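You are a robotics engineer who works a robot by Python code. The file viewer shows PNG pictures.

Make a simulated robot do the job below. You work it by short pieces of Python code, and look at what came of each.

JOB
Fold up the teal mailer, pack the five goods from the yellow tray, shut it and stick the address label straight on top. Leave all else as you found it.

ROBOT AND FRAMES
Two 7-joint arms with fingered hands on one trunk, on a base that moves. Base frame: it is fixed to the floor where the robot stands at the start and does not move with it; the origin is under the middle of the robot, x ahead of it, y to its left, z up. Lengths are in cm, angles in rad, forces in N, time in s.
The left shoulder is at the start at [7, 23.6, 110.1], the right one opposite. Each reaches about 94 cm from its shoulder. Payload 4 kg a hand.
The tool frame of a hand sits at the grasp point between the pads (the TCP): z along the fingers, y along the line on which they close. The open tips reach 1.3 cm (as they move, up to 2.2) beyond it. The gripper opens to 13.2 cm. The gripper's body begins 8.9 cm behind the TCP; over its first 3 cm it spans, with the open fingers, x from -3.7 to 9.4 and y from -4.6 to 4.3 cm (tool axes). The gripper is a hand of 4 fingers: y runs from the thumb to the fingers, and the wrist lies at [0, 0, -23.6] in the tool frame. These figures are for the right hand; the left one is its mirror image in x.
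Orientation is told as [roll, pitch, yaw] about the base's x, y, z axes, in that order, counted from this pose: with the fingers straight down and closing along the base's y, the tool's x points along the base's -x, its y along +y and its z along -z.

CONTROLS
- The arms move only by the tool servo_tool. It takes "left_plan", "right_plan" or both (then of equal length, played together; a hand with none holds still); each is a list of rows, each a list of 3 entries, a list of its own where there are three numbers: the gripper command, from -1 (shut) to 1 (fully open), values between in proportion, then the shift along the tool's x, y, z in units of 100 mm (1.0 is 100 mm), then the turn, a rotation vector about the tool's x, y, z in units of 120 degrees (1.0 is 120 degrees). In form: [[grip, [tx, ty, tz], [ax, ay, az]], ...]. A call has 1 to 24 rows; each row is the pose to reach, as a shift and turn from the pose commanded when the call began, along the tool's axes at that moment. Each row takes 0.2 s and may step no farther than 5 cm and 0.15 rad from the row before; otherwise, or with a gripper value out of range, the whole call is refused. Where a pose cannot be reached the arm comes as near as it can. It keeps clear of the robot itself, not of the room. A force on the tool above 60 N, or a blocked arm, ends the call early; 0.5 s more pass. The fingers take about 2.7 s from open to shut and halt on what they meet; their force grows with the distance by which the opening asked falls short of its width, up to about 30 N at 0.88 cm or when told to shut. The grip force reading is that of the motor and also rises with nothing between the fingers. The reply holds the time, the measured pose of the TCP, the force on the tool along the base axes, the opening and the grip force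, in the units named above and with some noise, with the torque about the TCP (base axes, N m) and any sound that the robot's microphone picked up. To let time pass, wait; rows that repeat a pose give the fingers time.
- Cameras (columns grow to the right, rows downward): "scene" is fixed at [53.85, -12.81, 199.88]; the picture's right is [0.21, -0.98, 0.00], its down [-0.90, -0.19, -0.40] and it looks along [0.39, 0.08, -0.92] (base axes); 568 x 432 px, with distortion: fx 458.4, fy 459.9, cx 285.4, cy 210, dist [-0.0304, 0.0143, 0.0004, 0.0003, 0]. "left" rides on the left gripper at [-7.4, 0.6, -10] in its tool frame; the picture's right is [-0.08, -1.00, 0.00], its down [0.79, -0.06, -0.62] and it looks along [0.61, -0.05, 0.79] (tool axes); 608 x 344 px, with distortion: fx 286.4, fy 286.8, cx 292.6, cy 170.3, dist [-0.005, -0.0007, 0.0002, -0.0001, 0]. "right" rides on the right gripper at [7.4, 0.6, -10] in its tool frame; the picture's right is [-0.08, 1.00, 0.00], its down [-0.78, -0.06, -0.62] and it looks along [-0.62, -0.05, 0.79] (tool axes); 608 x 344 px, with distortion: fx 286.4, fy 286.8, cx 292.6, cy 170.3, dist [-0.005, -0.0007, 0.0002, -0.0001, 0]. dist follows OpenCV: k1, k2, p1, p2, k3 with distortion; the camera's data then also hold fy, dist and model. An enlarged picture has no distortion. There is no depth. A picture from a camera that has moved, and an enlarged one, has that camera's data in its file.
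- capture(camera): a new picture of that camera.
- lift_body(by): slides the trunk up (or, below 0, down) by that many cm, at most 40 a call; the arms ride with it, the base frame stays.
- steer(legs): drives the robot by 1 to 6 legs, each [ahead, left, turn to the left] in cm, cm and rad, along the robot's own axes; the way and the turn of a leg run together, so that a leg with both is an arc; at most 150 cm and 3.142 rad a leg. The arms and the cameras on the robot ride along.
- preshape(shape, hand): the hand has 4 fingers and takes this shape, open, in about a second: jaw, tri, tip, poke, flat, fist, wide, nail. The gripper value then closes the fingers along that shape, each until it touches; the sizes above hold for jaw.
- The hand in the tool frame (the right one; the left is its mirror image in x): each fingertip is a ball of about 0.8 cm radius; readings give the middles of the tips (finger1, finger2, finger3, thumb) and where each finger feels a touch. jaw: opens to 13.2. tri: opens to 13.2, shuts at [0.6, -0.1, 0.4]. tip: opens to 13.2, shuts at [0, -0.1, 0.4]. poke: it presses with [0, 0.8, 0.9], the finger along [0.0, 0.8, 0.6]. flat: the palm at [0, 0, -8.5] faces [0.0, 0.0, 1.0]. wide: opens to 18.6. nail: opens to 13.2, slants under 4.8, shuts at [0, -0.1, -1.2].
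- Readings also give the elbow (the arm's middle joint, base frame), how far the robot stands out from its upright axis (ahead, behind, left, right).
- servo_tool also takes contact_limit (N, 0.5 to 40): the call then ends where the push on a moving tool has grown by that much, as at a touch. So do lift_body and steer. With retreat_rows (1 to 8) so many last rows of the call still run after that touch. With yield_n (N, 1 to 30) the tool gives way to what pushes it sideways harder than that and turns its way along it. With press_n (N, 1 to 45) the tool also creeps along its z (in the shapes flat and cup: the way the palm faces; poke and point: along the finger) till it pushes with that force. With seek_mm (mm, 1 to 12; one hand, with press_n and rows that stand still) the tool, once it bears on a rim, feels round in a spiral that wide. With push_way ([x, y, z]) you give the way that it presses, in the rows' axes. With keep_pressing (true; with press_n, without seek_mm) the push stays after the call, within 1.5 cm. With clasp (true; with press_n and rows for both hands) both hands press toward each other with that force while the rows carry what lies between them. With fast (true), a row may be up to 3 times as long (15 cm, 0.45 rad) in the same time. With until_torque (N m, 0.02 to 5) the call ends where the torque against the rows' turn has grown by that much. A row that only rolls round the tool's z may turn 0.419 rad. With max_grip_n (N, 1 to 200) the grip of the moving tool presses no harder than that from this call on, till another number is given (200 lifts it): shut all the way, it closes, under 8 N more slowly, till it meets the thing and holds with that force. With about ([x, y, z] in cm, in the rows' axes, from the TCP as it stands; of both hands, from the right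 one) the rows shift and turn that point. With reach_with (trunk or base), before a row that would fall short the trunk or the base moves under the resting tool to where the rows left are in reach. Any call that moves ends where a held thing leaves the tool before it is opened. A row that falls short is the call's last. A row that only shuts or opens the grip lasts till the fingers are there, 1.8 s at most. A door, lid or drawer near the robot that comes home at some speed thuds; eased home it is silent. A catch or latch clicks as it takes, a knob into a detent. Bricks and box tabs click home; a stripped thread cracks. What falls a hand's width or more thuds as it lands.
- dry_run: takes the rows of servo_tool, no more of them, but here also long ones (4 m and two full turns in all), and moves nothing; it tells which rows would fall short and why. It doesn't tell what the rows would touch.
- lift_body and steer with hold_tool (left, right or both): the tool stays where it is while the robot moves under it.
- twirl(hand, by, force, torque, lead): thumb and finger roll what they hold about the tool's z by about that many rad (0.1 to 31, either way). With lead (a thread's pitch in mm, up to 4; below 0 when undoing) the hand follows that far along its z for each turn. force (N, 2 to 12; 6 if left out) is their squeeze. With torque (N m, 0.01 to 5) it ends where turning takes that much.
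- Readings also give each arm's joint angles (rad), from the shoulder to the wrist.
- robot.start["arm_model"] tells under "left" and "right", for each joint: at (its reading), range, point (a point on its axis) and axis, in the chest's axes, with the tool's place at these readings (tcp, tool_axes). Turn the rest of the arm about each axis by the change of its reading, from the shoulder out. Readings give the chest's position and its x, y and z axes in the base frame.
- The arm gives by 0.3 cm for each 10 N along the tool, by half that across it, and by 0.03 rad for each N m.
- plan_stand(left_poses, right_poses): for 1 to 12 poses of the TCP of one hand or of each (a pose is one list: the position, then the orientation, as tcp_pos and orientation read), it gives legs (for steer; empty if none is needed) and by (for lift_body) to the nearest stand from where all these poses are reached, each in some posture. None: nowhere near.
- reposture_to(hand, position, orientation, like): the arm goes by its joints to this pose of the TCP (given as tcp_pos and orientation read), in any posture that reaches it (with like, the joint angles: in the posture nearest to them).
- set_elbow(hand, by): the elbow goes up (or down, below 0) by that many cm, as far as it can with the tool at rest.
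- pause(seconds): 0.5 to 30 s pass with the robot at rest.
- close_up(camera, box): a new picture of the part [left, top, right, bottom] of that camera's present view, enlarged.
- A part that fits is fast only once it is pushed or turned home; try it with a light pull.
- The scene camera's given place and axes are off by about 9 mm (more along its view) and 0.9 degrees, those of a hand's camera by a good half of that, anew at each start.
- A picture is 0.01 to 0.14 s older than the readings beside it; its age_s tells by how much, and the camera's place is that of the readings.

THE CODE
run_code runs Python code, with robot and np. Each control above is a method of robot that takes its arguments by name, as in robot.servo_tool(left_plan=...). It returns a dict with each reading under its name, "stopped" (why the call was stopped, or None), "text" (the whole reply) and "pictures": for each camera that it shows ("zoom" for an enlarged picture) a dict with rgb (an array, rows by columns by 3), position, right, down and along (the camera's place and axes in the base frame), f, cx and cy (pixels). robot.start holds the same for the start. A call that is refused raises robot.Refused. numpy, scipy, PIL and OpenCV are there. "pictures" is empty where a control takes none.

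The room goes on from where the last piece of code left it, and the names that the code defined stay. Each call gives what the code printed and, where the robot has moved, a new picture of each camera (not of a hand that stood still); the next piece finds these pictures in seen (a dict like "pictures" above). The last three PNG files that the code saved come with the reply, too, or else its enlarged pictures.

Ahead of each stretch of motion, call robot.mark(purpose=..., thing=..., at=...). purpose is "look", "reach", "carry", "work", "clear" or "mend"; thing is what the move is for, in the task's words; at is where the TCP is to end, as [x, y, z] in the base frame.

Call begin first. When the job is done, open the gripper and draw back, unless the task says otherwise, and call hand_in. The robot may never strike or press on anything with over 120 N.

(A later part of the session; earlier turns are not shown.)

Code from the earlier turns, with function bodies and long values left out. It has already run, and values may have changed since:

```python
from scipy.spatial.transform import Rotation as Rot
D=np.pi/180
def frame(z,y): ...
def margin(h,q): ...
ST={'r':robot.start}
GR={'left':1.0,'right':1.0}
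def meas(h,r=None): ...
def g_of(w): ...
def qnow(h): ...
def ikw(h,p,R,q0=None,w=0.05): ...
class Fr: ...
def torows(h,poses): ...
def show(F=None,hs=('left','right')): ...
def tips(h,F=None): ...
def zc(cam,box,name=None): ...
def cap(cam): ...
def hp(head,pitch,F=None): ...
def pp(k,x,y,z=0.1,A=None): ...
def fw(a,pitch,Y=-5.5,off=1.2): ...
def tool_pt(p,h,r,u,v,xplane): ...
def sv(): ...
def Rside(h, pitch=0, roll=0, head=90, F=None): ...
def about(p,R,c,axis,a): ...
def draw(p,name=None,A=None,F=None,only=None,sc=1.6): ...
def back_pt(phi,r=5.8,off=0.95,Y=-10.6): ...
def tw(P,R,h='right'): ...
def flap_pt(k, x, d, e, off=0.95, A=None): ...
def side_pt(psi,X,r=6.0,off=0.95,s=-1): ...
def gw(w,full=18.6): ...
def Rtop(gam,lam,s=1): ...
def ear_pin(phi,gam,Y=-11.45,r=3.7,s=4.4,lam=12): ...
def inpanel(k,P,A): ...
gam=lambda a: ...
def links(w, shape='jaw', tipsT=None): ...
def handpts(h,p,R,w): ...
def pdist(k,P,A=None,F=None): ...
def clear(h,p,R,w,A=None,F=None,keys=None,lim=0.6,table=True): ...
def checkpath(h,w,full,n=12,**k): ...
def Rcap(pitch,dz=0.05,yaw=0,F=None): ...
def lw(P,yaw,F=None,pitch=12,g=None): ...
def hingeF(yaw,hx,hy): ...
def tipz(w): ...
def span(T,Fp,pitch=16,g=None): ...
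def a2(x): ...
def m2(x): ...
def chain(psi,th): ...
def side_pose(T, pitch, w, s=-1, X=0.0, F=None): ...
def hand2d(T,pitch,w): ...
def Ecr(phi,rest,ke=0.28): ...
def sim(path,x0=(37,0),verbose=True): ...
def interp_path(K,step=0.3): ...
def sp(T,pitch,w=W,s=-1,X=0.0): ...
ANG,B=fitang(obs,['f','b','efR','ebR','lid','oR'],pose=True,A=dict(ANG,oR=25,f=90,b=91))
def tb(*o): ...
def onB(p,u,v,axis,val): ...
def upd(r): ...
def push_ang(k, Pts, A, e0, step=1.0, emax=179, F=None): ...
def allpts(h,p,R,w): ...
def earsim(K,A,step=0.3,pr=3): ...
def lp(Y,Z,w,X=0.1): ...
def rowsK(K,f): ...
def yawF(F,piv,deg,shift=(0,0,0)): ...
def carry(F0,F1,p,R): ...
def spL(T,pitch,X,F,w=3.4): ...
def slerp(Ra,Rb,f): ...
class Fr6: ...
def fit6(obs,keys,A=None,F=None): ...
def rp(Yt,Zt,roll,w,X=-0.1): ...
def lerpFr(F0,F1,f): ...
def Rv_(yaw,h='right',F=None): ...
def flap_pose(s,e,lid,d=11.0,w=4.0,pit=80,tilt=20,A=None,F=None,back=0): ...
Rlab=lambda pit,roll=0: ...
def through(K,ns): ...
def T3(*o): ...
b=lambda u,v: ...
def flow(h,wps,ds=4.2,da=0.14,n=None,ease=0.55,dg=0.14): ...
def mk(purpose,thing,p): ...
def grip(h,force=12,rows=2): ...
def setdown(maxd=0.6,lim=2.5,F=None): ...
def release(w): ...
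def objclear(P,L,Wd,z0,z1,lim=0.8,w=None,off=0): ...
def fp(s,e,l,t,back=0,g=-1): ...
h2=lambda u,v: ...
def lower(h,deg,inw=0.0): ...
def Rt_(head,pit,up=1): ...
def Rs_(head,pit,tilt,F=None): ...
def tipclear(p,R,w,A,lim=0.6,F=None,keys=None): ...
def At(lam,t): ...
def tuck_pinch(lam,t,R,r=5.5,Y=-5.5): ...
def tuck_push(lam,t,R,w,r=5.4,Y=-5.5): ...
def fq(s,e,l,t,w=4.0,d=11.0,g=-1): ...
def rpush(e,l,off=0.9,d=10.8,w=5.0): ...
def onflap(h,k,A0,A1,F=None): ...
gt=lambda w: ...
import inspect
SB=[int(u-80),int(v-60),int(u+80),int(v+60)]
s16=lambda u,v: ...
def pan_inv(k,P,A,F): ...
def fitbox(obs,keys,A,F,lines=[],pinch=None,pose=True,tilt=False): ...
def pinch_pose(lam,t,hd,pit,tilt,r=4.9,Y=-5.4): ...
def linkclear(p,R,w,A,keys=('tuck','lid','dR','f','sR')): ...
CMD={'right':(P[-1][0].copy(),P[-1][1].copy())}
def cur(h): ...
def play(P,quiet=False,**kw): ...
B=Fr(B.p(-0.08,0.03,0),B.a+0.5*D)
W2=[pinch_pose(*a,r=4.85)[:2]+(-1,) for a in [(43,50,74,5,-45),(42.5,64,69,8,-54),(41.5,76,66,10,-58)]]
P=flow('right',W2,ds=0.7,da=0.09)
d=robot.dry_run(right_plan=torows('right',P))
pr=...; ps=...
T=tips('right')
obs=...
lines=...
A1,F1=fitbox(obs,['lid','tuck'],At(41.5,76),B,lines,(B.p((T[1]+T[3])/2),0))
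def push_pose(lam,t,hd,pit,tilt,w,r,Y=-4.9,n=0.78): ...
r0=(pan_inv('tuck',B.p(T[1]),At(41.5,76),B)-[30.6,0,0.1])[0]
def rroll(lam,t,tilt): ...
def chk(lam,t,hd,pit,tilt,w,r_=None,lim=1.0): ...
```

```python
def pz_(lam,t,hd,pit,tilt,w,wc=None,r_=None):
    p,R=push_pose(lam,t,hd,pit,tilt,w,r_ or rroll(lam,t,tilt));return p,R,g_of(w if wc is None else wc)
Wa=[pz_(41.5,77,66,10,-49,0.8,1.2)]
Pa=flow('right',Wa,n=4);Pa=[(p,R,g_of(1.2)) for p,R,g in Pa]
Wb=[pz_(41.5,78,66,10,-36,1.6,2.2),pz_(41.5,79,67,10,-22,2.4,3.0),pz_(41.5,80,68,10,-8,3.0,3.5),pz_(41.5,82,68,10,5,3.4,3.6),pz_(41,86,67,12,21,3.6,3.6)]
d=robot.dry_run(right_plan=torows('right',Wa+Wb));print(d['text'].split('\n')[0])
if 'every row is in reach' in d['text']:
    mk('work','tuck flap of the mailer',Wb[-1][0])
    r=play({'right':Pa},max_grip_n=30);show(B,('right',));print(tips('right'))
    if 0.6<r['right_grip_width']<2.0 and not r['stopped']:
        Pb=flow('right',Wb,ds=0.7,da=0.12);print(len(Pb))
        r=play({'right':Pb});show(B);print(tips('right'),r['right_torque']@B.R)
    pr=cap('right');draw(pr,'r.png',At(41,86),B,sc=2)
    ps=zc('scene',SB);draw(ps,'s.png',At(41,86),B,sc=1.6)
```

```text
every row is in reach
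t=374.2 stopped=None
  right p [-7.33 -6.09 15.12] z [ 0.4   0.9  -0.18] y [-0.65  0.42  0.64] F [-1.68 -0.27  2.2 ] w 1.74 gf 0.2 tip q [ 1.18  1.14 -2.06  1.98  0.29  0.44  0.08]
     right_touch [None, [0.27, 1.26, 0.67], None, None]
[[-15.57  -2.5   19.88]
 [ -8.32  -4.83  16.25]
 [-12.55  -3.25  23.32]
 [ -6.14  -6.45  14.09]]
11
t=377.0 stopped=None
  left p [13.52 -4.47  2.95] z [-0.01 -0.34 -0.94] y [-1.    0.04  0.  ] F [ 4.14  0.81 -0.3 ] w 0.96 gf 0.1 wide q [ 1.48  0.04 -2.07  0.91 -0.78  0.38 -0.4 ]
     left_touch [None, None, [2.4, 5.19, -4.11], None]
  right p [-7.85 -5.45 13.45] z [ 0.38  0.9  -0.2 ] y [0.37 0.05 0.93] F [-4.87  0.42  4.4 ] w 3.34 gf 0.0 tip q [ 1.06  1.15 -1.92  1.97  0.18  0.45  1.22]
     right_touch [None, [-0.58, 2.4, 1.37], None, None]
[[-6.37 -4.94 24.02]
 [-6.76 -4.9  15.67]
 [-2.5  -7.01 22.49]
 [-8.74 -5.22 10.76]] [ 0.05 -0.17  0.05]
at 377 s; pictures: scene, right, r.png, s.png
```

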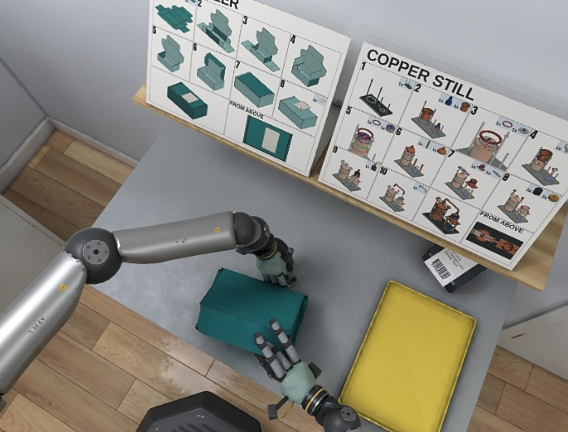

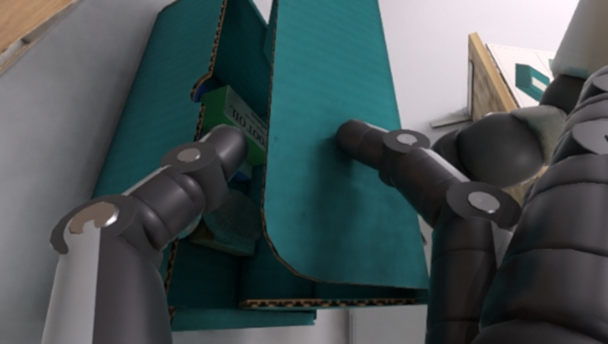

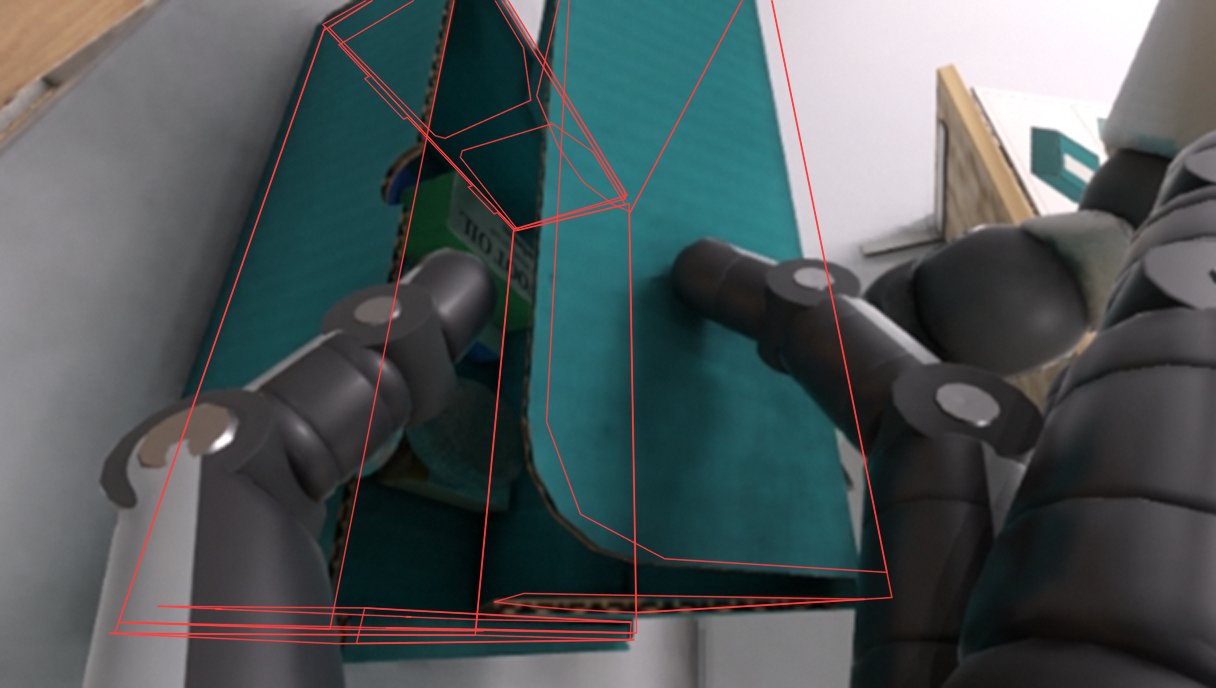

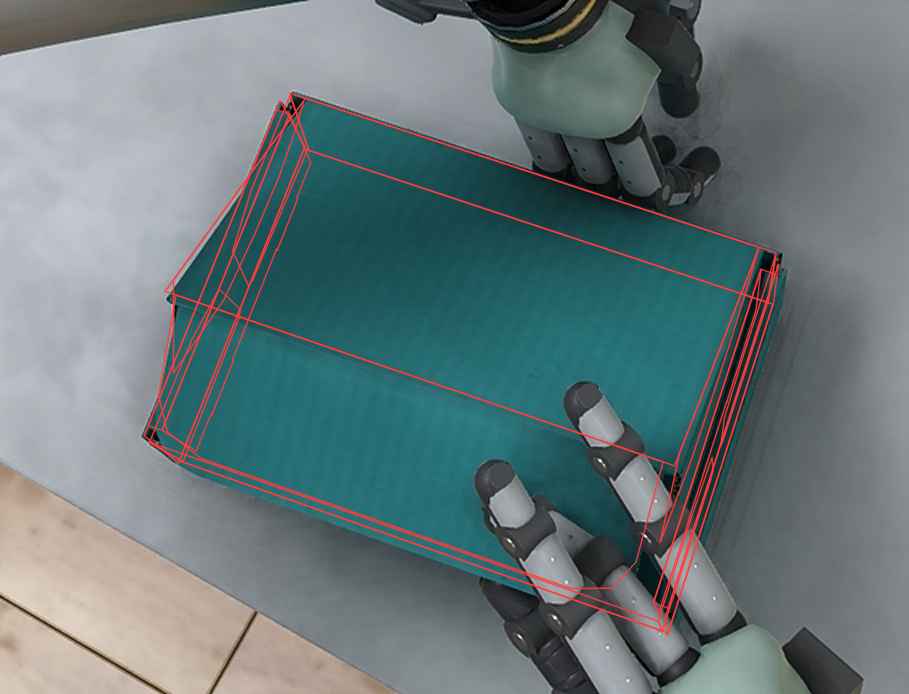

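```python
T=tips('right')
obs=[(pr,'lid',30.6,-10.72,*h2(858,603)),(pr,'dR',27.4,-17.6,*h2(480,606)),(pr,'f',-7.68,11.5,*h2(322,22)),(pr,'f',-15.42,-11.5,*h2(341,655)),(ps,'lid',15.5,10.72,*s16(296,94)),(ps,'lid',30.6,10.72,*s16(167,300)),(ps,'b',15.5,-11.5,*s16(781,255)),(ps,'lid',30.6,-10.72,*s16(674,478)),(ps,'f',-15.42,11.5,*s16(143,436))]
lines=[(pr,'tuck',(37.9,-8),(37.9,8),*h2(540,200)),(pr,'tuck',(37.9,-8),(37.9,8),*h2(548,30)),(pr,'tuck',(37.9,-8),(37.9,8),*h2(529,380)),(ps,'tuck',(37.9,-8),(37.9,8),*s16(400,551)),(pr,'f',(-15.42,-11.5),(-15.42,11.5),*h2(437,60)),(pr,'f',(-15.42,-11.5),(-15.42,11.5),*h2(400,240)),(pr,'lid',(30.6,-10.72),(30.6,10.72),*h2(775,100))]
A1,F1=fitbox(obs,['lid','tuck','f'],At(39,80),B,lines,(B.p(T[1]),-0.8))
print(pan_inv('tuck',B.p(T[1]),A1,F1)-[30.6,0,0.1]); print('tip',pp('tuck',37.9,0,0.1,A1))
draw(pr,'r.png',A1,F1,sc=2);draw(ps,'s.png',A1,F1,sc=1.6)
print('cmd ball',B.inv(cur('right')[0]+cur('right')[1]@links(3.6)[2][0][0]),'meas',T[1],ST['r']['right_fingertips'])
```

```text
{'lid': 55.8, 'tuck': 78.4, 'f': 88.6} lam 38.5 pose [-0.05 -0.07  0.29] res [ 0.15 -0.05  0.46 -0.21 -0.07  0.4  -0.2  -0.47  0.41  0.28 -0.13  0.27 -0.21 -0.12 -0.04  0.01  0.33  0.29  0.1   0.01  0.12  0.08 -0.19 -0.21
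  0.05  0.02]
[ 3.5  -4.8  -0.79]
tip [-9.14  0.   12.63]
cmd ball [-6.5  -4.9  15.53] meas [-6.76 -4.9  15.67] [[2.32, 10.37, -1.12], [0.01, 2.49, 0.46], [-2.33, 10.29, -1.21], [-0.01, -2.81, 0.41]]
at 377 s; pictures: r.png, s.png
```

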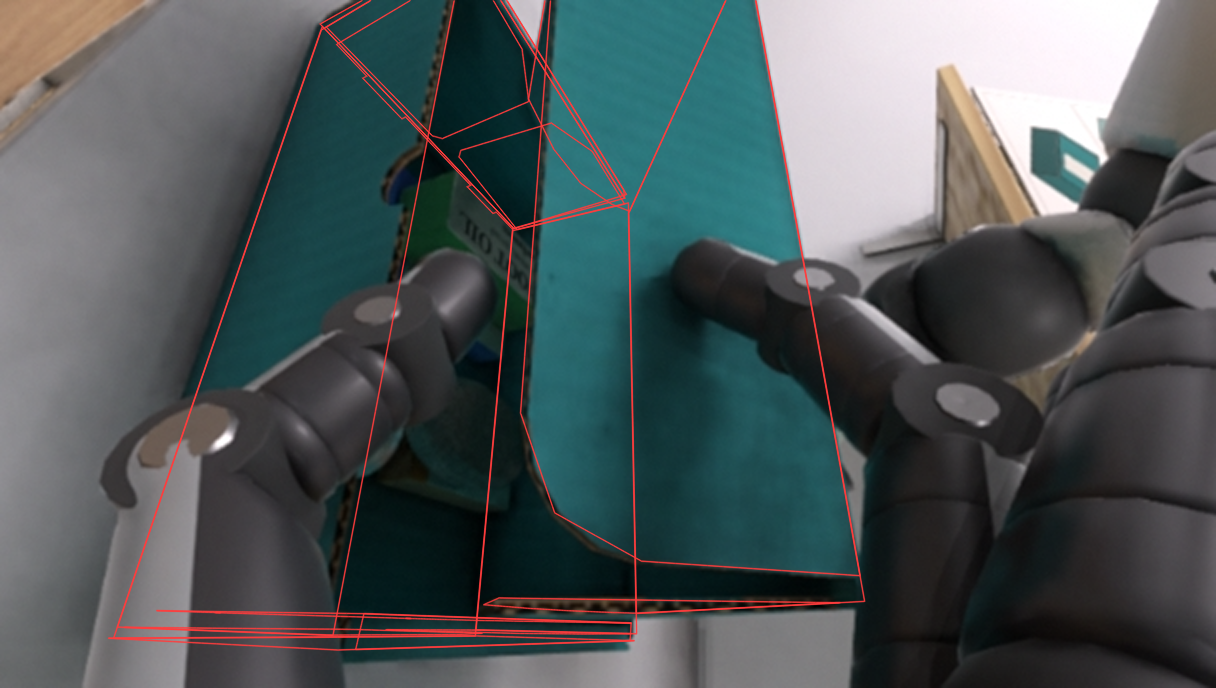

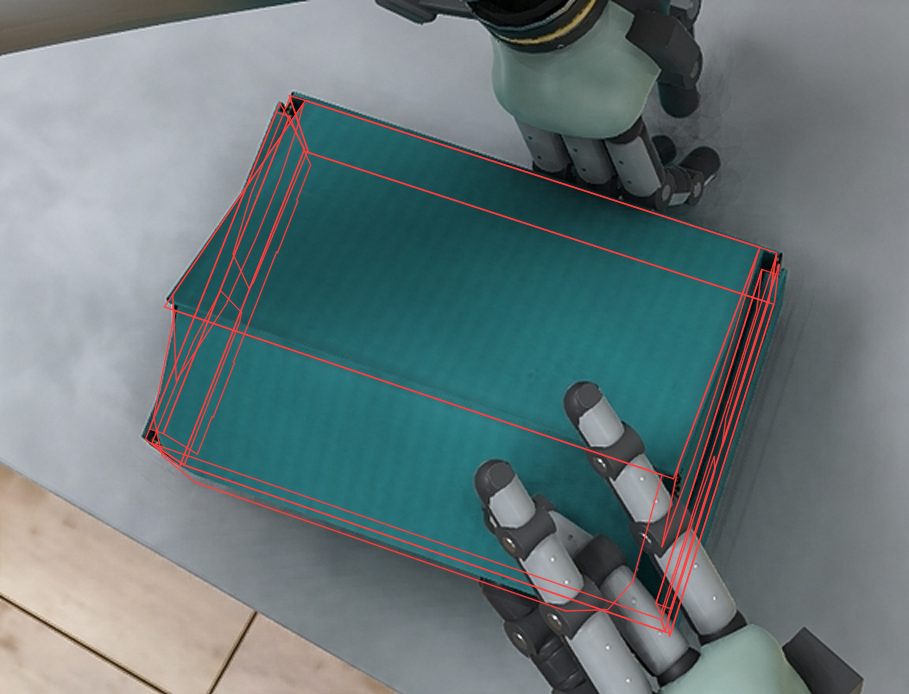

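```python
ANG['f']=88.3
def pq_(lam,t,hd,pit,tilt,r_,off,w=3.45):
    p,R=push_pose(lam,t,hd,pit,tilt,w,r_,n=0.79-off);p0,_=push_pose(lam,t,hd,pit,tilt,w,r_)
    print(lam,t,B.inv(p),linkclear(p0,R,w,At(lam,t)),[c for c in tipclear(p0,R,w,At(lam,t),lim=1.0) if 'f2[0]-tuck' not in c],pp('tuck',37.9,0,0.1,At(lam,t))[[0,2]])
    return p,R,g_of(3.6)
print(B.inv(cur('right')[0]));pq_(38.5,78.4,67,12,21,3.5,0.3)
Wc=[pq_(37,90,65,12,24,3.35,0.4),pq_(33.5,101.5,62,13,25,3.2,0.43)]
pq_(27,101,61,13,25,3.15,.43);pq_(17,98,60,13,25,3.1,.35)
P=flow('right',Wc,n=7);d=robot.dry_run(right_plan=torows('right',P));print(d['text'].split('\n')[0])
if 'every row is in reach' in d['text']:
    mk('work','tuck flap of the mailer',Wc[-1][0])
    r=play({'right':P});show(B);print(tips('right'),r['right_torque']@B.R)
    pr=cap('right');draw(pr,'r.png',At(33.5,101.5),B,sc=2)
    ps=zc('scene',SB);draw(ps,'s.png',At(33.5,101.5),B,sc=1.6)
```

```text
[-7.69 -5.53 13.28]
38.5 78.4 [-7.7  -5.53 13.25] {'th-tuck': 1.2, 'f2-tuck': 0.6} ['thumb[0]-tuck 0.8'] [-9.14 12.61]
37 90 [-7.37 -5.44 12.4 ] {'th-tuck': 0.9, 'th-f': 1.2, 'f2-tuck': 0.4} ['thumb[0]-tuck 0.2'] [-8.18 11.15]
33.5 101.5 [-7.16 -5.4  11.28] {'th-tuck': 1.4, 'th-f': 0.4, 'f2-tuck': 0.2, 'f2-lid': 1.3} ['thumb[1]-f 0.3', 'thumb[0]-tuck 0.6'] [-7.05  9.46]
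27 101 [-7.71 -5.38  9.7 ] {'th-f': 0.9, 'f2-tuck': 0.1, 'f2-lid': 1.1} ['thumb[0]-f 0.2', 'thumb[0]-tuck 0.9', 'f3[8]-lid 0.9'] [-7.19  7.74]
17 98 [-8.4  -5.36  7.19] {'f2-tuck': 0.0, 'f2-lid': 0.9} ['thumb[0]-f 0.9', 'f2[0]-f 0.7', 'f2[5]-lid 0.9', 'f3[8]-lid 0.7', 'f3[8]-tuck 0.9'] [-7.31  5.1 ]
every row is in reach
t=378.8 stopped=None
  left p [13.58 -4.52  2.93] z [-0.01 -0.33 -0.94] y [-1.    0.04  0.  ] F [ 4.99 -0.71 -2.  ] w 0.99 gf 0.1 wide q [ 1.48  0.04 -2.07  0.91 -0.78  0.38 -0.4 ]
     left_touch [None, None, [2.4, 5.23, -4.18], None]
  right p [-7.49 -5.38 11.56] z [ 0.45  0.86 -0.22] y [0.42 0.01 0.91] F [-5.63  1.05  4.9 ] w 3.58 gf 0.0 tip q [ 1.    1.12 -1.93  1.97  0.26  0.35  1.26]
     right_touch [None, [-0.5, 2.46, 1.45], None, [-0.53, -3.53, 0.94]]
[[-5.41 -5.07 22.04]
 [-6.09 -4.94 13.79]
 [-1.85 -7.5  20.3 ]
 [-8.49 -5.08  9.05]] [ 0.05 -0.08  0.03]
at 379 s; pictures: scene, right, r.png, s.png
```

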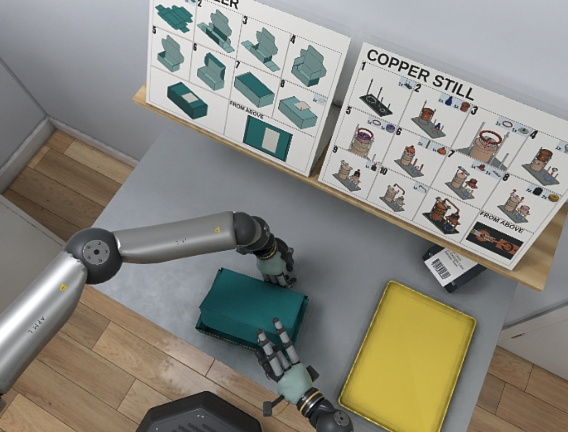

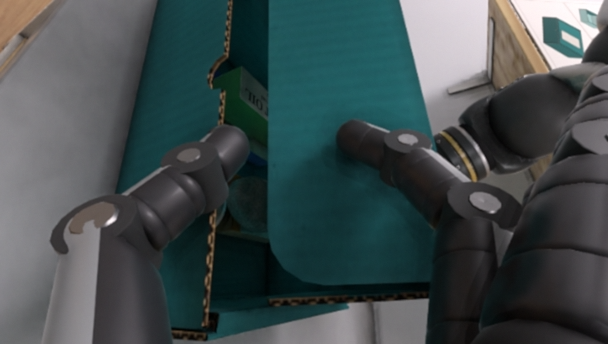

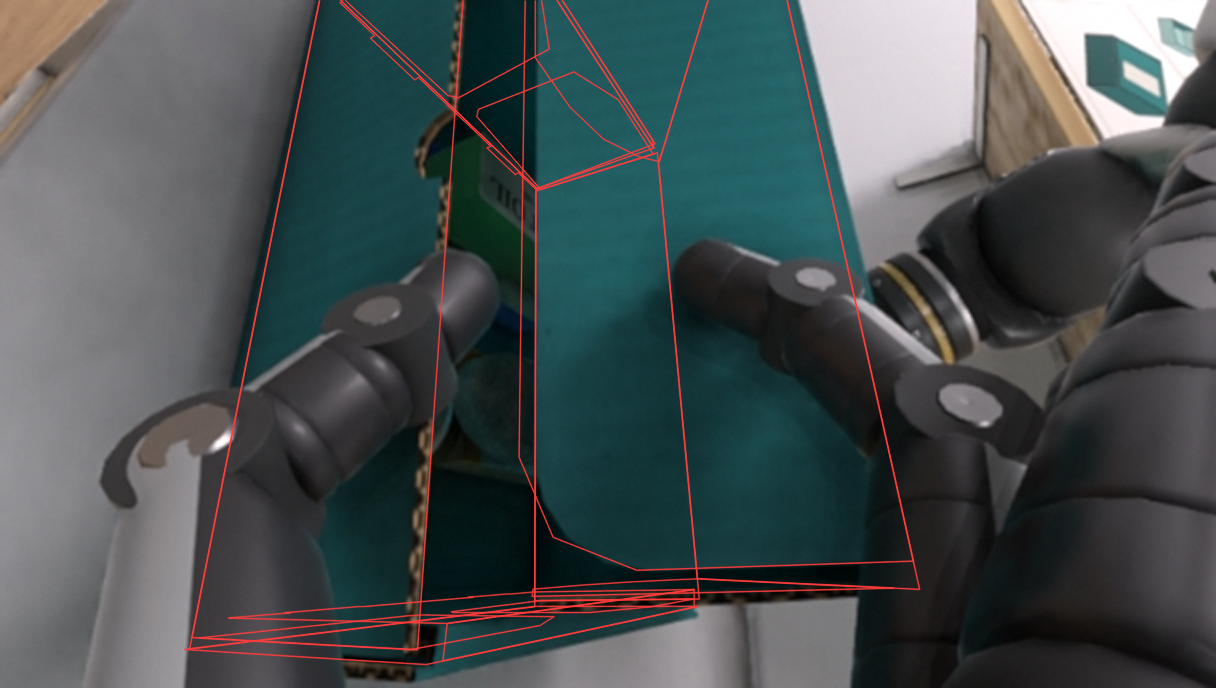

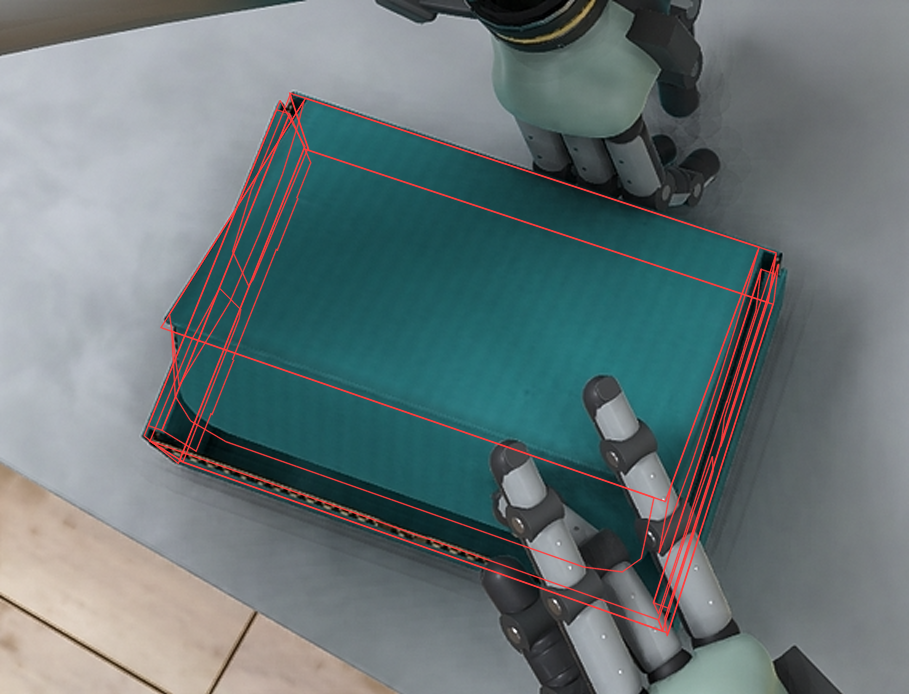

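```python
T=tips('right')
obs=[(pr,'f',-15.42,-11.5,*h2(412,680)),(ps,'lid',15.5,10.72,*s16(296,94)),(ps,'lid',30.6,10.72,*s16(166,321)),(ps,'b',15.5,-11.5,*s16(781,255)),(ps,'f',-15.42,11.5,*s16(143,436))]
lines=[(pr,'tuck',(37.9,-8),(37.9,8),*h2(537,200)),(pr,'tuck',(37.9,-8),(37.9,8),*h2(537,30)),(pr,'tuck',(37.9,-8),(37.9,8),*h2(537,420)),(ps,'tuck',(37.9,-8),(37.9,8),*s16(400,492)),(ps,'tuck',(37.9,-8),(37.9,8),*s16(250,440)),(pr,'f',(-15.42,-11.5),(-15.42,11.5),*h2(458,60)),(pr,'f',(-15.42,-11.5),(-15.42,11.5),*h2(418,520)),(pr,'lid',(30.6,-10.72),(30.6,10.72),*h2(815,80)),(pr,'lid',(30.6,-10.72),(30.6,10.72),*h2(858,240)),(ps,'f',(-15.42,-11.5),(-15.42,11.5),*s16(400,531))]
A1,F1=fitbox(obs,['lid','tuck','f'],At(34,103),B,lines,(B.p(T[1]),-0.8))
print(pan_inv('tuck',B.p(T[1]),A1,F1)-[30.6,0,0.1]); print('tip',pp('tuck',37.9,0,0.1,A1),'wall',pp('f',-15.42,0,0.1,A1))
p,R=meas('right');print('thumb touch',B.inv(p+R@np.array([-0.53,-3.53,0.94])),'f2 touch',B.inv(p+R@np.array([-0.5,2.46,1.45])))
print(B.inv(cur('right')[0]))
for a in [(34.5,104,62,13,25,3.2,.43),(33,103,62,13,33,3.15,.35),(28,102,62,13,33,3.1,.35),(22,100,62,13,31,3.1,.3),(17,98,62,13,29,3.1,.3)]: pq_(*a,w=3.55)
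```

```text
{'lid': 59.5, 'tuck': 104.0, 'f': 87.9} lam 34.8 pose [-0.02 -0.1  -0.07] res [ 0.02 -0.53  0.52  0.22 -0.12  0.04 -0.14 -0.05  0.32  0.29 -0.   -0.02  0.01  0.06  0.03  0.06 -0.1  -0.09  0.05 -0.01 -0.1 ]
[ 3.24 -4.84 -0.85]
tip [-6.71  0.    9.7 ] wall [-7.97  0.    7.83]
thumb touch [-8.14 -4.87  7.96] f2 touch [-5.39 -4.36 13.28]
[-7.16 -5.4  11.28]
34.5 104 [-6.96 -5.4  11.41] {'th-f': 0.3, 'f2-tuck': 0.2, 'f2-lid': 1.3} ['thumb[2]-f 0.2', 'thumb[0]-tuck 0.7', 'f3[8]-lid 0.9'] [-6.72  9.61]
33 103 [-7.45 -5.25 11.27] {'th-f': 1.0, 'f2-tuck': 0.1, 'f2-lid': 1.1} ['thumb[0]-f 0.6', 'f3[8]-lid 0.5', 'f3[8]-tuck 0.8'] [-6.88  9.26]
28 102 [-7.9  -5.25 10.09] {'th-f': 1.3, 'f2-tuck': 0.0, 'f2-lid': 1.0} ['thumb[0]-f 0.6', 'f2[5]-lid 1.0', 'f3[8]-lid 0.4', 'f3[8]-tuck 0.7', 'f3[8]-dR 1.0'] [-7.07  7.97]
22 100 [-8.36 -5.29  8.55] {'f2-tuck': -0.0, 'f2-lid': 0.8} ['thumb[0]-f 1.0', 'f2[6]-lid 0.8', 'f3[8]-lid 0.4', 'f3[8]-tuck 0.6', 'f3[8]-dR 0.8'] [-7.24  6.41]
17 98 [-8.59 -5.33  7.22] {'f2-tuck': -0.0, 'f2-lid': 0.8} ['f2[0]-f 0.7', 'f2[6]-lid 0.8', 'f3[8]-lid 0.4', 'f3[8]-tuck 0.6', 'f3[8]-dR 0.8'] [-7.31  5.1 ]
at 379 s; pictures: none, as the robot has not moved
```

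```python
Wd=[pq_(*a,w=3.55) for a in [(33.5,103,62,13,33,3.15,.3),(28,102,62,13,34,3.1,.3),(22,99.5,62,13,32,3.1,.27),(16,97,62,13,30,3.1,.25)]]
P=flow('right',Wd,n=10);d=robot.dry_run(right_plan=torows('right',P));print(d['text'].split('\n')[0])
if 'every row is in reach' in d['text']:
    mk('work','tuck flap of the mailer',Wd[-1][0])
    r=play({'right':P},contact_limit=9);show(B);print(tips('right'),r['right_torque']@B.R)
    pr=cap('right');draw(pr,'r.png',At(16,97),B,sc=2)
    ps=zc('scene',SB);draw(ps,'s.png',At(16,97),B,sc=1.6)
```

```text
33.5 103 [-7.44 -5.25 11.42] {'th-f': 1.0, 'f2-tuck': 0.1, 'f2-lid': 1.1} ['thumb[0]-f 0.7', 'f3[8]-lid 0.5', 'f3[7]-tuck 0.8'] [-6.87  9.39]
28 102 [-7.98 -5.23 10.12] {'th-f': 1.4, 'f2-tuck': 0.0, 'f2-lid': 1.0} ['thumb[0]-f 0.6', 'f2[5]-lid 1.0', 'f3[8]-lid 0.4', 'f3[8]-tuck 0.6', 'f3[8]-dR 0.9'] [-7.07  7.97]
22 99.5 [-8.44 -5.27  8.59] {'f2-tuck': -0.0, 'f2-lid': 0.9} ['f2[6]-lid 0.9', 'f3[8]-lid 0.4', 'f3[8]-tuck 0.6', 'f3[8]-dR 0.8'] [-7.3   6.43]
16 97 [-8.74 -5.31  6.99] {'f2-tuck': -0.1, 'f2-lid': 0.7, 'f2-f': 1.3} ['f2[0]-f 0.4', 'f2[6]-lid 0.7', 'f3[8]-lid 0.4', 'f3[8]-tuck 0.6', 'f3[8]-dR 0.7'] [-7.38  4.85]
every row is in reach
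t=382.0 stopped=None
  left p [13.63 -4.48  2.94] z [-0.01 -0.34 -0.94] y [-1.    0.04  0.  ] F [ 4.67  1.57 -1.  ] w 0.98 gf 0.1 wide q [ 1.48  0.04 -2.08  0.9  -0.78  0.38 -0.41]
     left_touch [None, None, [2.38, 5.06, -4.08], None]
  right p [-9.01 -5.45  6.99] z [ 0.46  0.86 -0.22] y [ 0.48 -0.03  0.88] F [-7.22 -1.12  3.9 ] w 3.43 gf 0.0 tip q [ 0.9   1.07 -1.93  1.88  0.33  0.38  1.27]
     right_touch [None, [-0.49, 2.33, 1.4], [-2.78, 7.0, -4.3], None]
[[ -6.33  -5.51  17.33]
 [ -7.61  -5.14   8.94]
 [ -2.97  -8.12  15.56]
 [-10.15  -5.05   4.55]] [-0.12 -0.43 -0.28]
at 382 s; pictures: scene, right, r.png, s.png
```

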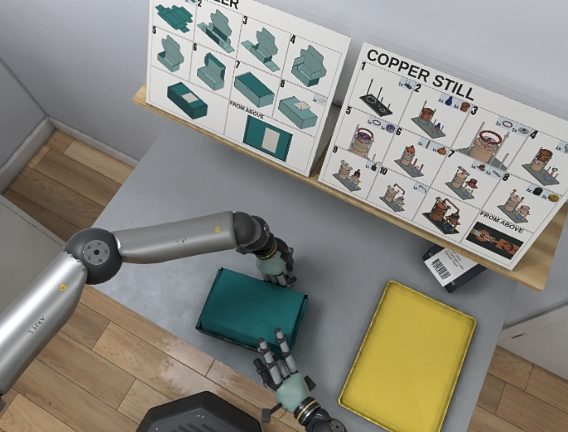

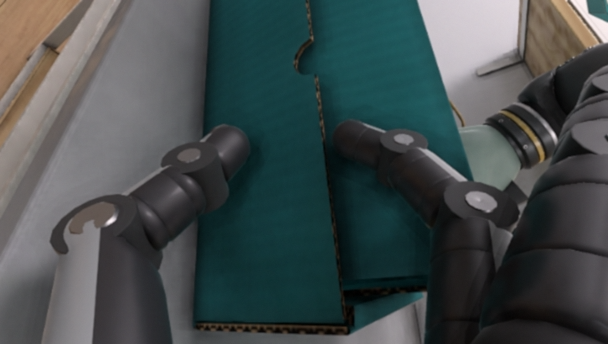

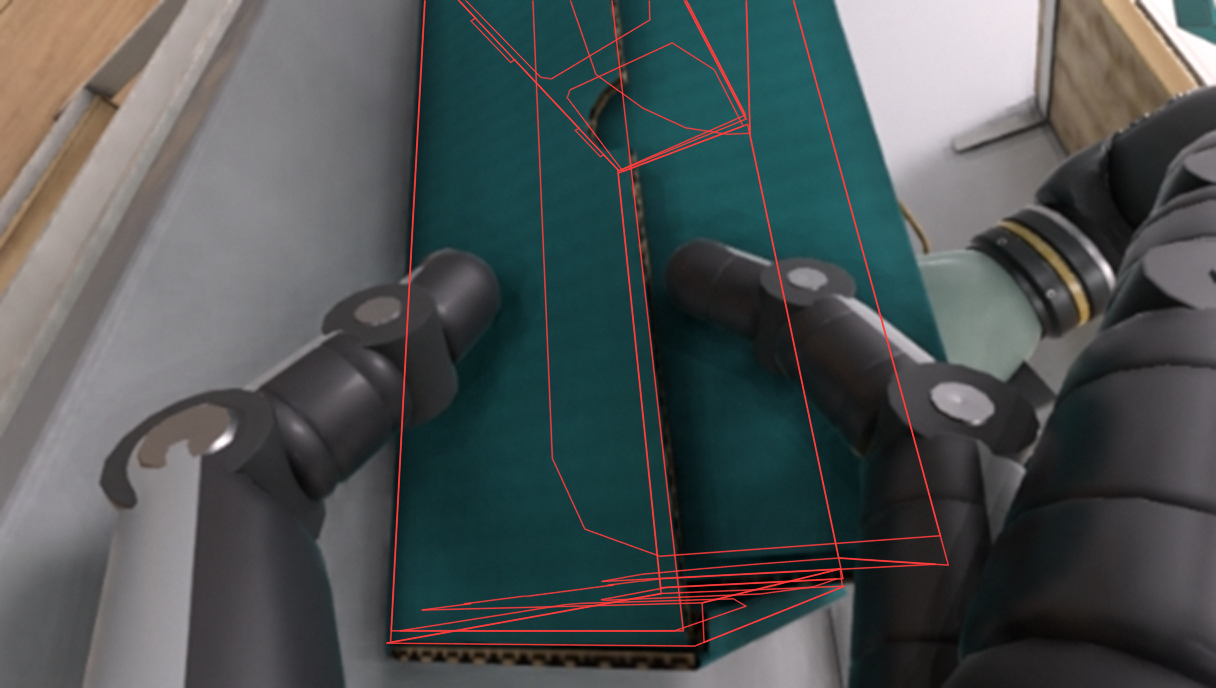

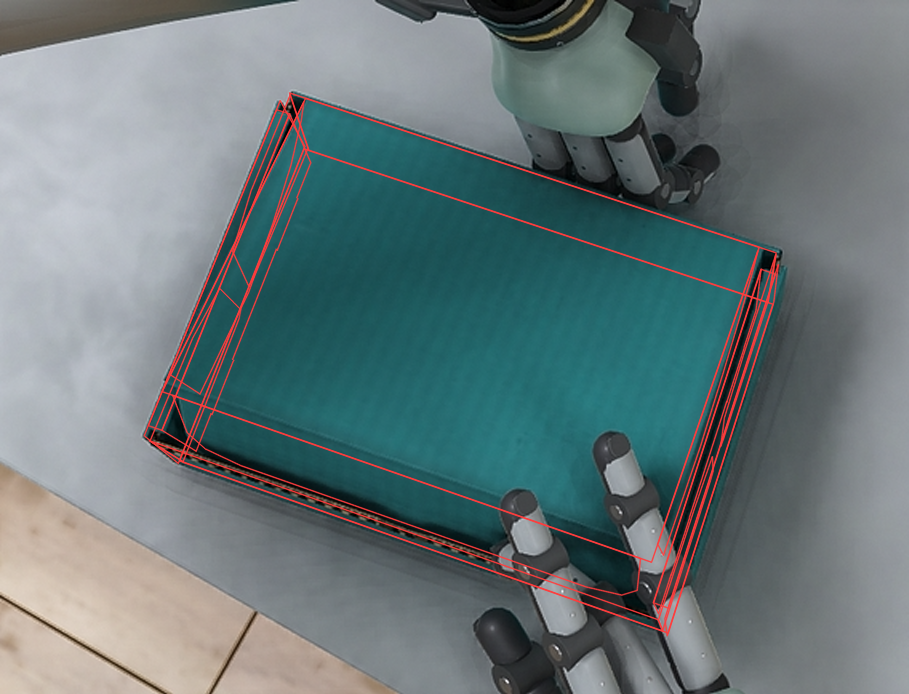

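```python
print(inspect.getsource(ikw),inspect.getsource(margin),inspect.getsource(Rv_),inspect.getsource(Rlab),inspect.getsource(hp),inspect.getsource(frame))
obs=[(ps,'lid',30.6,10.72,*s16(163,380)),(ps,'lid',15.5,10.72,*s16(296,94))]
lines=[(pr,'lid',(30.6,-10.72),(30.6,10.72),*h2(860,80)),(pr,'lid',(30.6,-10.72),(30.6,10.72),*h2(925,290))]
A1,_=fitbox(obs,['lid'],At(19,97),B,lines,None,pose=False)
q=qnow('left')
for pit in (90,80,70):
  for yaw in (0,-15,15):
    R=B.R@Rot.from_euler('z',yaw*D).as_matrix()@frame(hp(-90,pit),(-1,0,0));o=[]
    for P_ in [(13,-3,16),(-4,3,14),(-4,3,9),(5,-1,9.3),(-4,-1,9.3)]:
        res=ikw('left',B.p(*P_),R,q);o.append(res)
    print(pit,yaw,[(np.round(x[1],2),round(margin('left',x[0]),2)) if isinstance(x,tuple) else x for x in o])
zc('scene',[150,60,330,185],'card.png');zc('scene',[410,235,500,303],'lab.png')
```

```text
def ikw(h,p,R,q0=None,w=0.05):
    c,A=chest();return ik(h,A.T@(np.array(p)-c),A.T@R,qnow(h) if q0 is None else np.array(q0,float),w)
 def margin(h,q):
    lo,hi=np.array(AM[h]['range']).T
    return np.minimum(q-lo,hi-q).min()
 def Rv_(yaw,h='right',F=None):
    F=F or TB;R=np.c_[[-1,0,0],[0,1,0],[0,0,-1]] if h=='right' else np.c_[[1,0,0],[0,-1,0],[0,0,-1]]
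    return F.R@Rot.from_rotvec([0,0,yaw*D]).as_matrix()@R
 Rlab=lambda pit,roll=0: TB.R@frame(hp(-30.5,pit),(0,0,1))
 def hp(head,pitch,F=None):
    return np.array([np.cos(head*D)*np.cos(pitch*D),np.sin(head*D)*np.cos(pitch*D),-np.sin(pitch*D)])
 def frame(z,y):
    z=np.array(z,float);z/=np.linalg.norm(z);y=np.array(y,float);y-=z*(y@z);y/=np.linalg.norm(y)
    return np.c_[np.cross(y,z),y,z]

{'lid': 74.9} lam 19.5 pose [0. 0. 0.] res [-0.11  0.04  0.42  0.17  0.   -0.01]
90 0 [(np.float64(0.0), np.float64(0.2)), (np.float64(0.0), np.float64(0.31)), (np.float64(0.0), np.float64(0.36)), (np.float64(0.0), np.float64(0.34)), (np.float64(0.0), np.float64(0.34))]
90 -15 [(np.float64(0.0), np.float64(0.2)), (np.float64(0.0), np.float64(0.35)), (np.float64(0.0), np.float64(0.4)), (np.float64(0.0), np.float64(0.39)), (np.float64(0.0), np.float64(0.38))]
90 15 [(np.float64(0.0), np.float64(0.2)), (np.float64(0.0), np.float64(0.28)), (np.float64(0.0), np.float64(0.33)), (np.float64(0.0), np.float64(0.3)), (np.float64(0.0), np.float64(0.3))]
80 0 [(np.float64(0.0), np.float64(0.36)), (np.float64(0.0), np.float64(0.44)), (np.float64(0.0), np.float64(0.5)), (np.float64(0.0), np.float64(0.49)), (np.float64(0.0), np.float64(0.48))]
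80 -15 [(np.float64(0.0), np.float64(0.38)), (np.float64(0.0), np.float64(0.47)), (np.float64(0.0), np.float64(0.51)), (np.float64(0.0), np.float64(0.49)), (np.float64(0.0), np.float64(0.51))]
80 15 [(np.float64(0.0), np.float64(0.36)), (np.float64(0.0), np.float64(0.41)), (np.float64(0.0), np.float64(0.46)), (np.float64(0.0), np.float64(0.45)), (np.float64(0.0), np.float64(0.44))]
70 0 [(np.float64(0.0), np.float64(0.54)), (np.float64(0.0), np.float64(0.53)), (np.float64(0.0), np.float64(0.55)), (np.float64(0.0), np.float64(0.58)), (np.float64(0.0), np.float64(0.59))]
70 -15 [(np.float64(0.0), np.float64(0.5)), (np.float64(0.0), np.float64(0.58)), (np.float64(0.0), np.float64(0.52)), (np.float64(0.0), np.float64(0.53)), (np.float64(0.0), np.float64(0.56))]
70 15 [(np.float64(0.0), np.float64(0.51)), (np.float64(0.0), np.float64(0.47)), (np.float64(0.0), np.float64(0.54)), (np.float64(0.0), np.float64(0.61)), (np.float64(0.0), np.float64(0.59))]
at 382 s; pictures: card.png, lab.png
```

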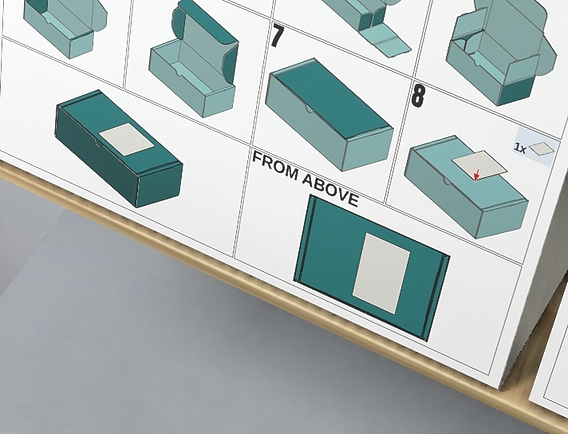

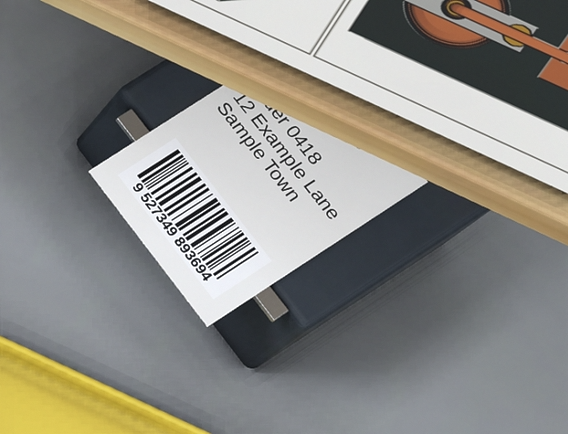

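```python
RL=B.R@frame((0,0,-1),(-1,0,0));gL=GR['left']
pL,RL0=meas('left');d0=robot.dry_run(left_plan=[[gL,[0,0,0],[0,0,0]]])
import re
def cmd_off(h,d):
    m=re.search(h+r' fingertips at the last pose.*?: (\[\[.*\]\])',d['text']);Q=np.array(eval(m.group(1)));p,R=meas(h)
    return (Q-(np.array(ST['r'][h+'_fingertips'])@R.T+p)).mean(0)
off=cmd_off('left',d0);print('left cmd offset',off@B.R);CMD['left']=(pL+off,RL0)
def lidpress(lam,rad=13.3,Y=2.0,gap=0.0):
    c=pp('lid',15.5+rad,Y,0.1-0.92-gap,At(lam,95));return B.p(c)-RL@np.array([0,1.2,0.5])
WL=[(B.p(14.1,-4.0,5.5),RL0,gL),(B.p(12.8,-2,12),slerp(RL0,RL,0.3),gL),(B.p(5,0.8,15.8),slerp(RL0,RL,0.7),gL),(B.p(-1.8,1.9,15.9),RL,gL),(lidpress(21.5,gap=0.1),RL,gL)]
PL=flow('left',WL,ds=3.2);n=len(PL);PL=[(cur('left')[0],RL0,gL)]+PL
p0,R0=cur('right');PR=[(p0+B.R@np.array([-0.6,0,0])*min(1,(i+1)/2),R0,GR['right']) for i in range(len(PL))]
for p,R,g in PL: print(B.inv(p),clear('left',p,R,1.0,At(21,96),B,keys=['lid','b','tuck']))
d=robot.dry_run(left_plan=torows('left',PL),right_plan=torows('right',PR));print(d['text'].split('\n')[0])
print([B.inv(lidpress(l)) for l in (20,10,0)])
```

```text
left cmd offset [-0.11 -0.11  0.01]
[13.52 -4.59  2.95] ['f1[10]-lid 0.3', 'f1[8]-b -0.0', 'f2[9]-lid 0.1', 'f2[8]-b -0.2', 'f3[8]-lid -0.1', 'f3[8]-b -0.3']
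[13.99 -4.25  4.47] ['f1[8]-lid 0.4', 'f1[8]-b 0.3', 'f2[8]-lid 0.2', 'f2[8]-b 0.2', 'f3[8]-lid 0.3', 'f3[8]-b 0.3']
[14.03 -3.72  6.61] []
[13.58 -2.92  9.56] []
[12.84 -2.04 11.92] []
[11.28 -1.11 13.57] []
[ 8.63 -0.18 14.97] []
[ 5.71  0.63 15.74] []
[ 2.81  1.23 15.85] []
[-0.3   1.69 15.89] []
[-1.92  1.92 15.85] []
[-2.52  2.   14.22] ['f1[0]-lid 0.2', 'f2[0]-lid 0.2', 'f3[0]-lid 0.2']
every row is in reach
[array([-2.71,  2.  , 13.81]), array([-3.46,  2.  , 11.61]), array([-3.82,  2.  ,  9.32])]
at 382 s; pictures: scene
```

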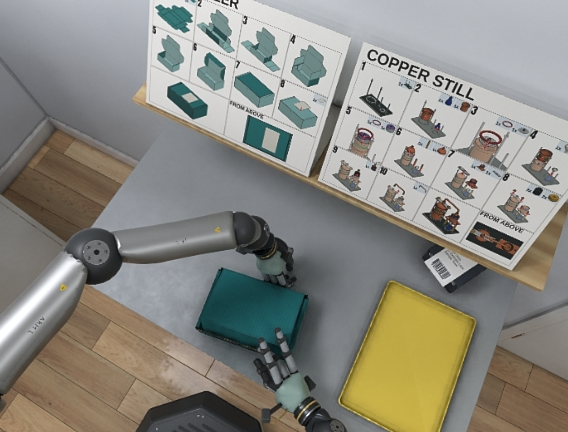

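```python
WL=[(B.p(14.4,-4.3,4.4),RL0,gL),(B.p(12.8,-2,12),slerp(RL0,RL,0.3),gL),(B.p(5,0.8,15.8),slerp(RL0,RL,0.7),gL),(B.p(-1.6,1.9,15.9),RL,gL),(lidpress(20.5),RL,gL)]
PL=[(cur('left')[0],RL0,gL)]+flow('left',WL,ds=3.2)
PR=[(p0+B.R@np.array([-0.6,0,0])*min(1,(i+1)/2),R0,GR['right']) for i in range(len(PL))]
mk('reach','lid of the mailer',PL[-1][0])
r=play({'left':PL,'right':PR});show(B)
ps=zc('scene',SB);draw(ps,'s.png',At(20,96),B,sc=1.6)
pr=cap('right');draw(pr,'r.png',At(20,96),B,sc=2)
```

```text
t=384.9 stopped=None
  left p [-2.58  2.04 13.89] z [ 0.   -0.01 -1.  ] y [-1.  0. -0.] F [-0.04 -0.61  0.9 ] w 0.96 gf 0.1 wide q [ 1.78  0.17 -1.95  1.73 -1.2   0.14  0.14]
  right p [-9.4  -5.54  7.12] z [ 0.46  0.86 -0.23] y [ 0.48 -0.03  0.88] F [-1.69 -2.18  3.5 ] w 3.51 gf 0.0 tip q [ 0.92  1.08 -1.96  1.9   0.34  0.38  1.28]
     right_touch [None, None, [-2.81, 6.72, -3.46], None]
at 385 s; pictures: scene, right, left, s.png, r.png
```

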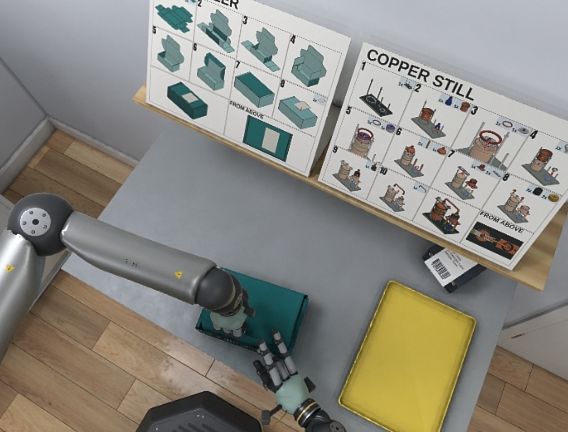

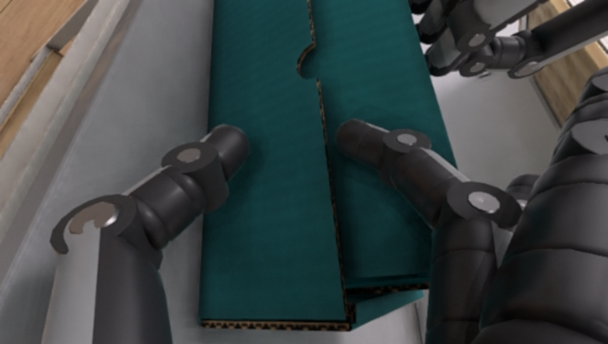

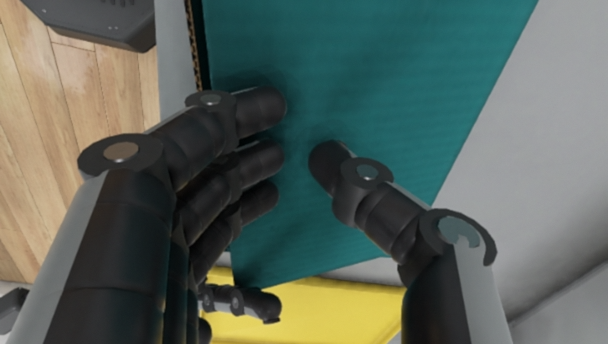

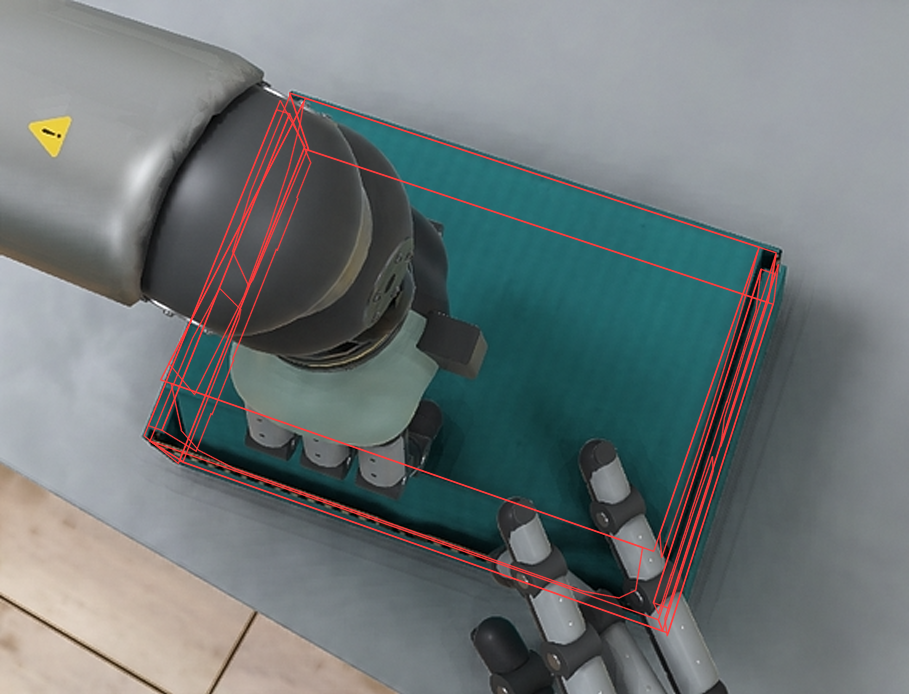

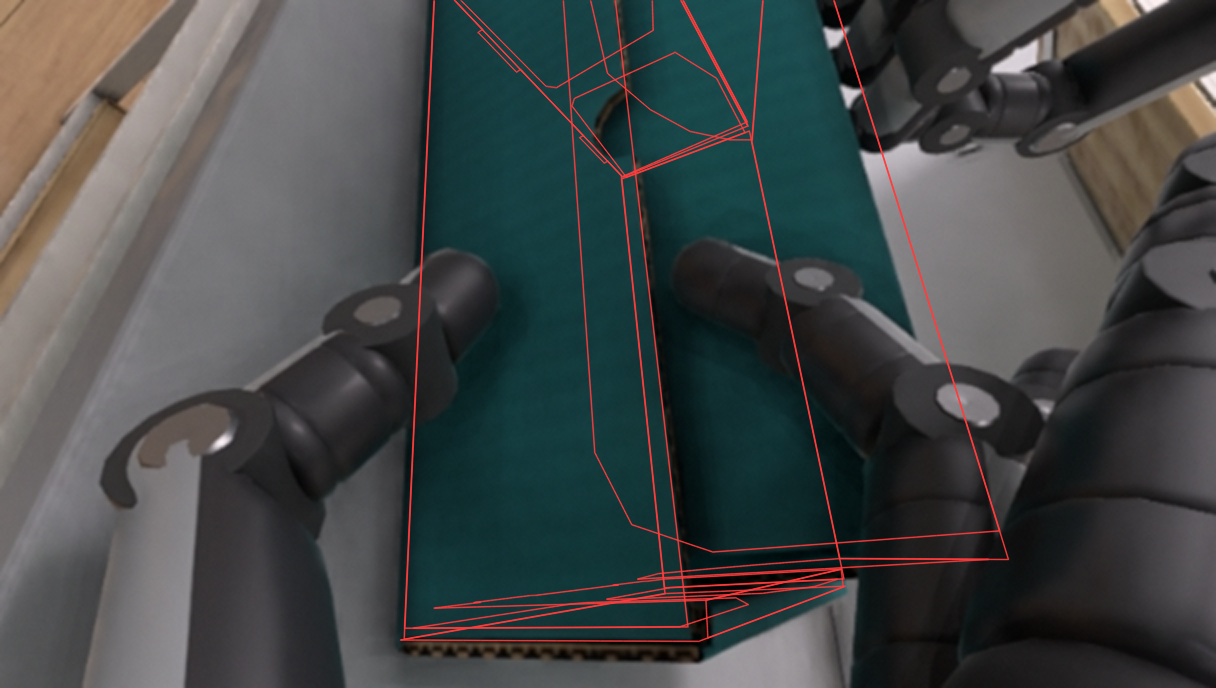

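```python
lams=[18.5,16,13.5,11,8.5,6,4,2,0.5,-0.8]
PL=[(lidpress(l),RL,gL) for l in lams]
p0,R0=cur('right');dv=B.R@np.array([-0.75,-0.6,0.28]);dv/=np.linalg.norm(dv)
PR=[(p0+dv*0.5*max(0,i),R0,GR['right']) for i in range(len(PL))]
for l,(p,R,g) in zip(lams,PR): print(l,tipclear(p,R,3.55,At(min(l,18),95),lim=0.3))
d=robot.dry_run(left_plan=torows('left',PL),right_plan=torows('right',PR));print(d['text'].split('\n')[0])
mk('work','lid of the mailer',PL[-1][0])
r=play({'left':PL,'right':PR},contact_limit=12);show(B)
ps=zc('scene',SB);draw(ps,'s.png',At(0,85),B,sc=1.6)
pr=cap('right');draw(pr,'r.png',At(0,85),B,sc=2)
```

```text
18.5 ['f2[0]-tuck 0.0', 'f3[8]-lid -0.0', 'f3[7]-tuck 0.2']
16 []
13.5 []
11 []
8.5 []
6 []
4 []
2 []
0.5 []
-0.8 []
every row is in reach
t=387.6 stopped=None
  left p [-3.93  2.09  9.16] z [ 0.01  0.01 -1.  ] y [-1.   -0.   -0.01] F [ 1.27 -0.68  4.7 ] w 1.08 gf 0.1 wide q [ 1.69  0.15 -1.99  1.71 -1.16  0.05  0.15]
     left_touch [None, None, None, [0.13, -1.71, 1.48]]
  right p [-12.86  -8.07   8.34] z [ 0.46  0.86 -0.23] y [ 0.48 -0.03  0.87] F [ 0.41 -0.06  0.1 ] w 3.51 gf 0.1 tip q [ 0.91  1.2  -1.98  1.97  0.32  0.43  1.24]
at 388 s; pictures: scene, right, left, s.png, r.png
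```

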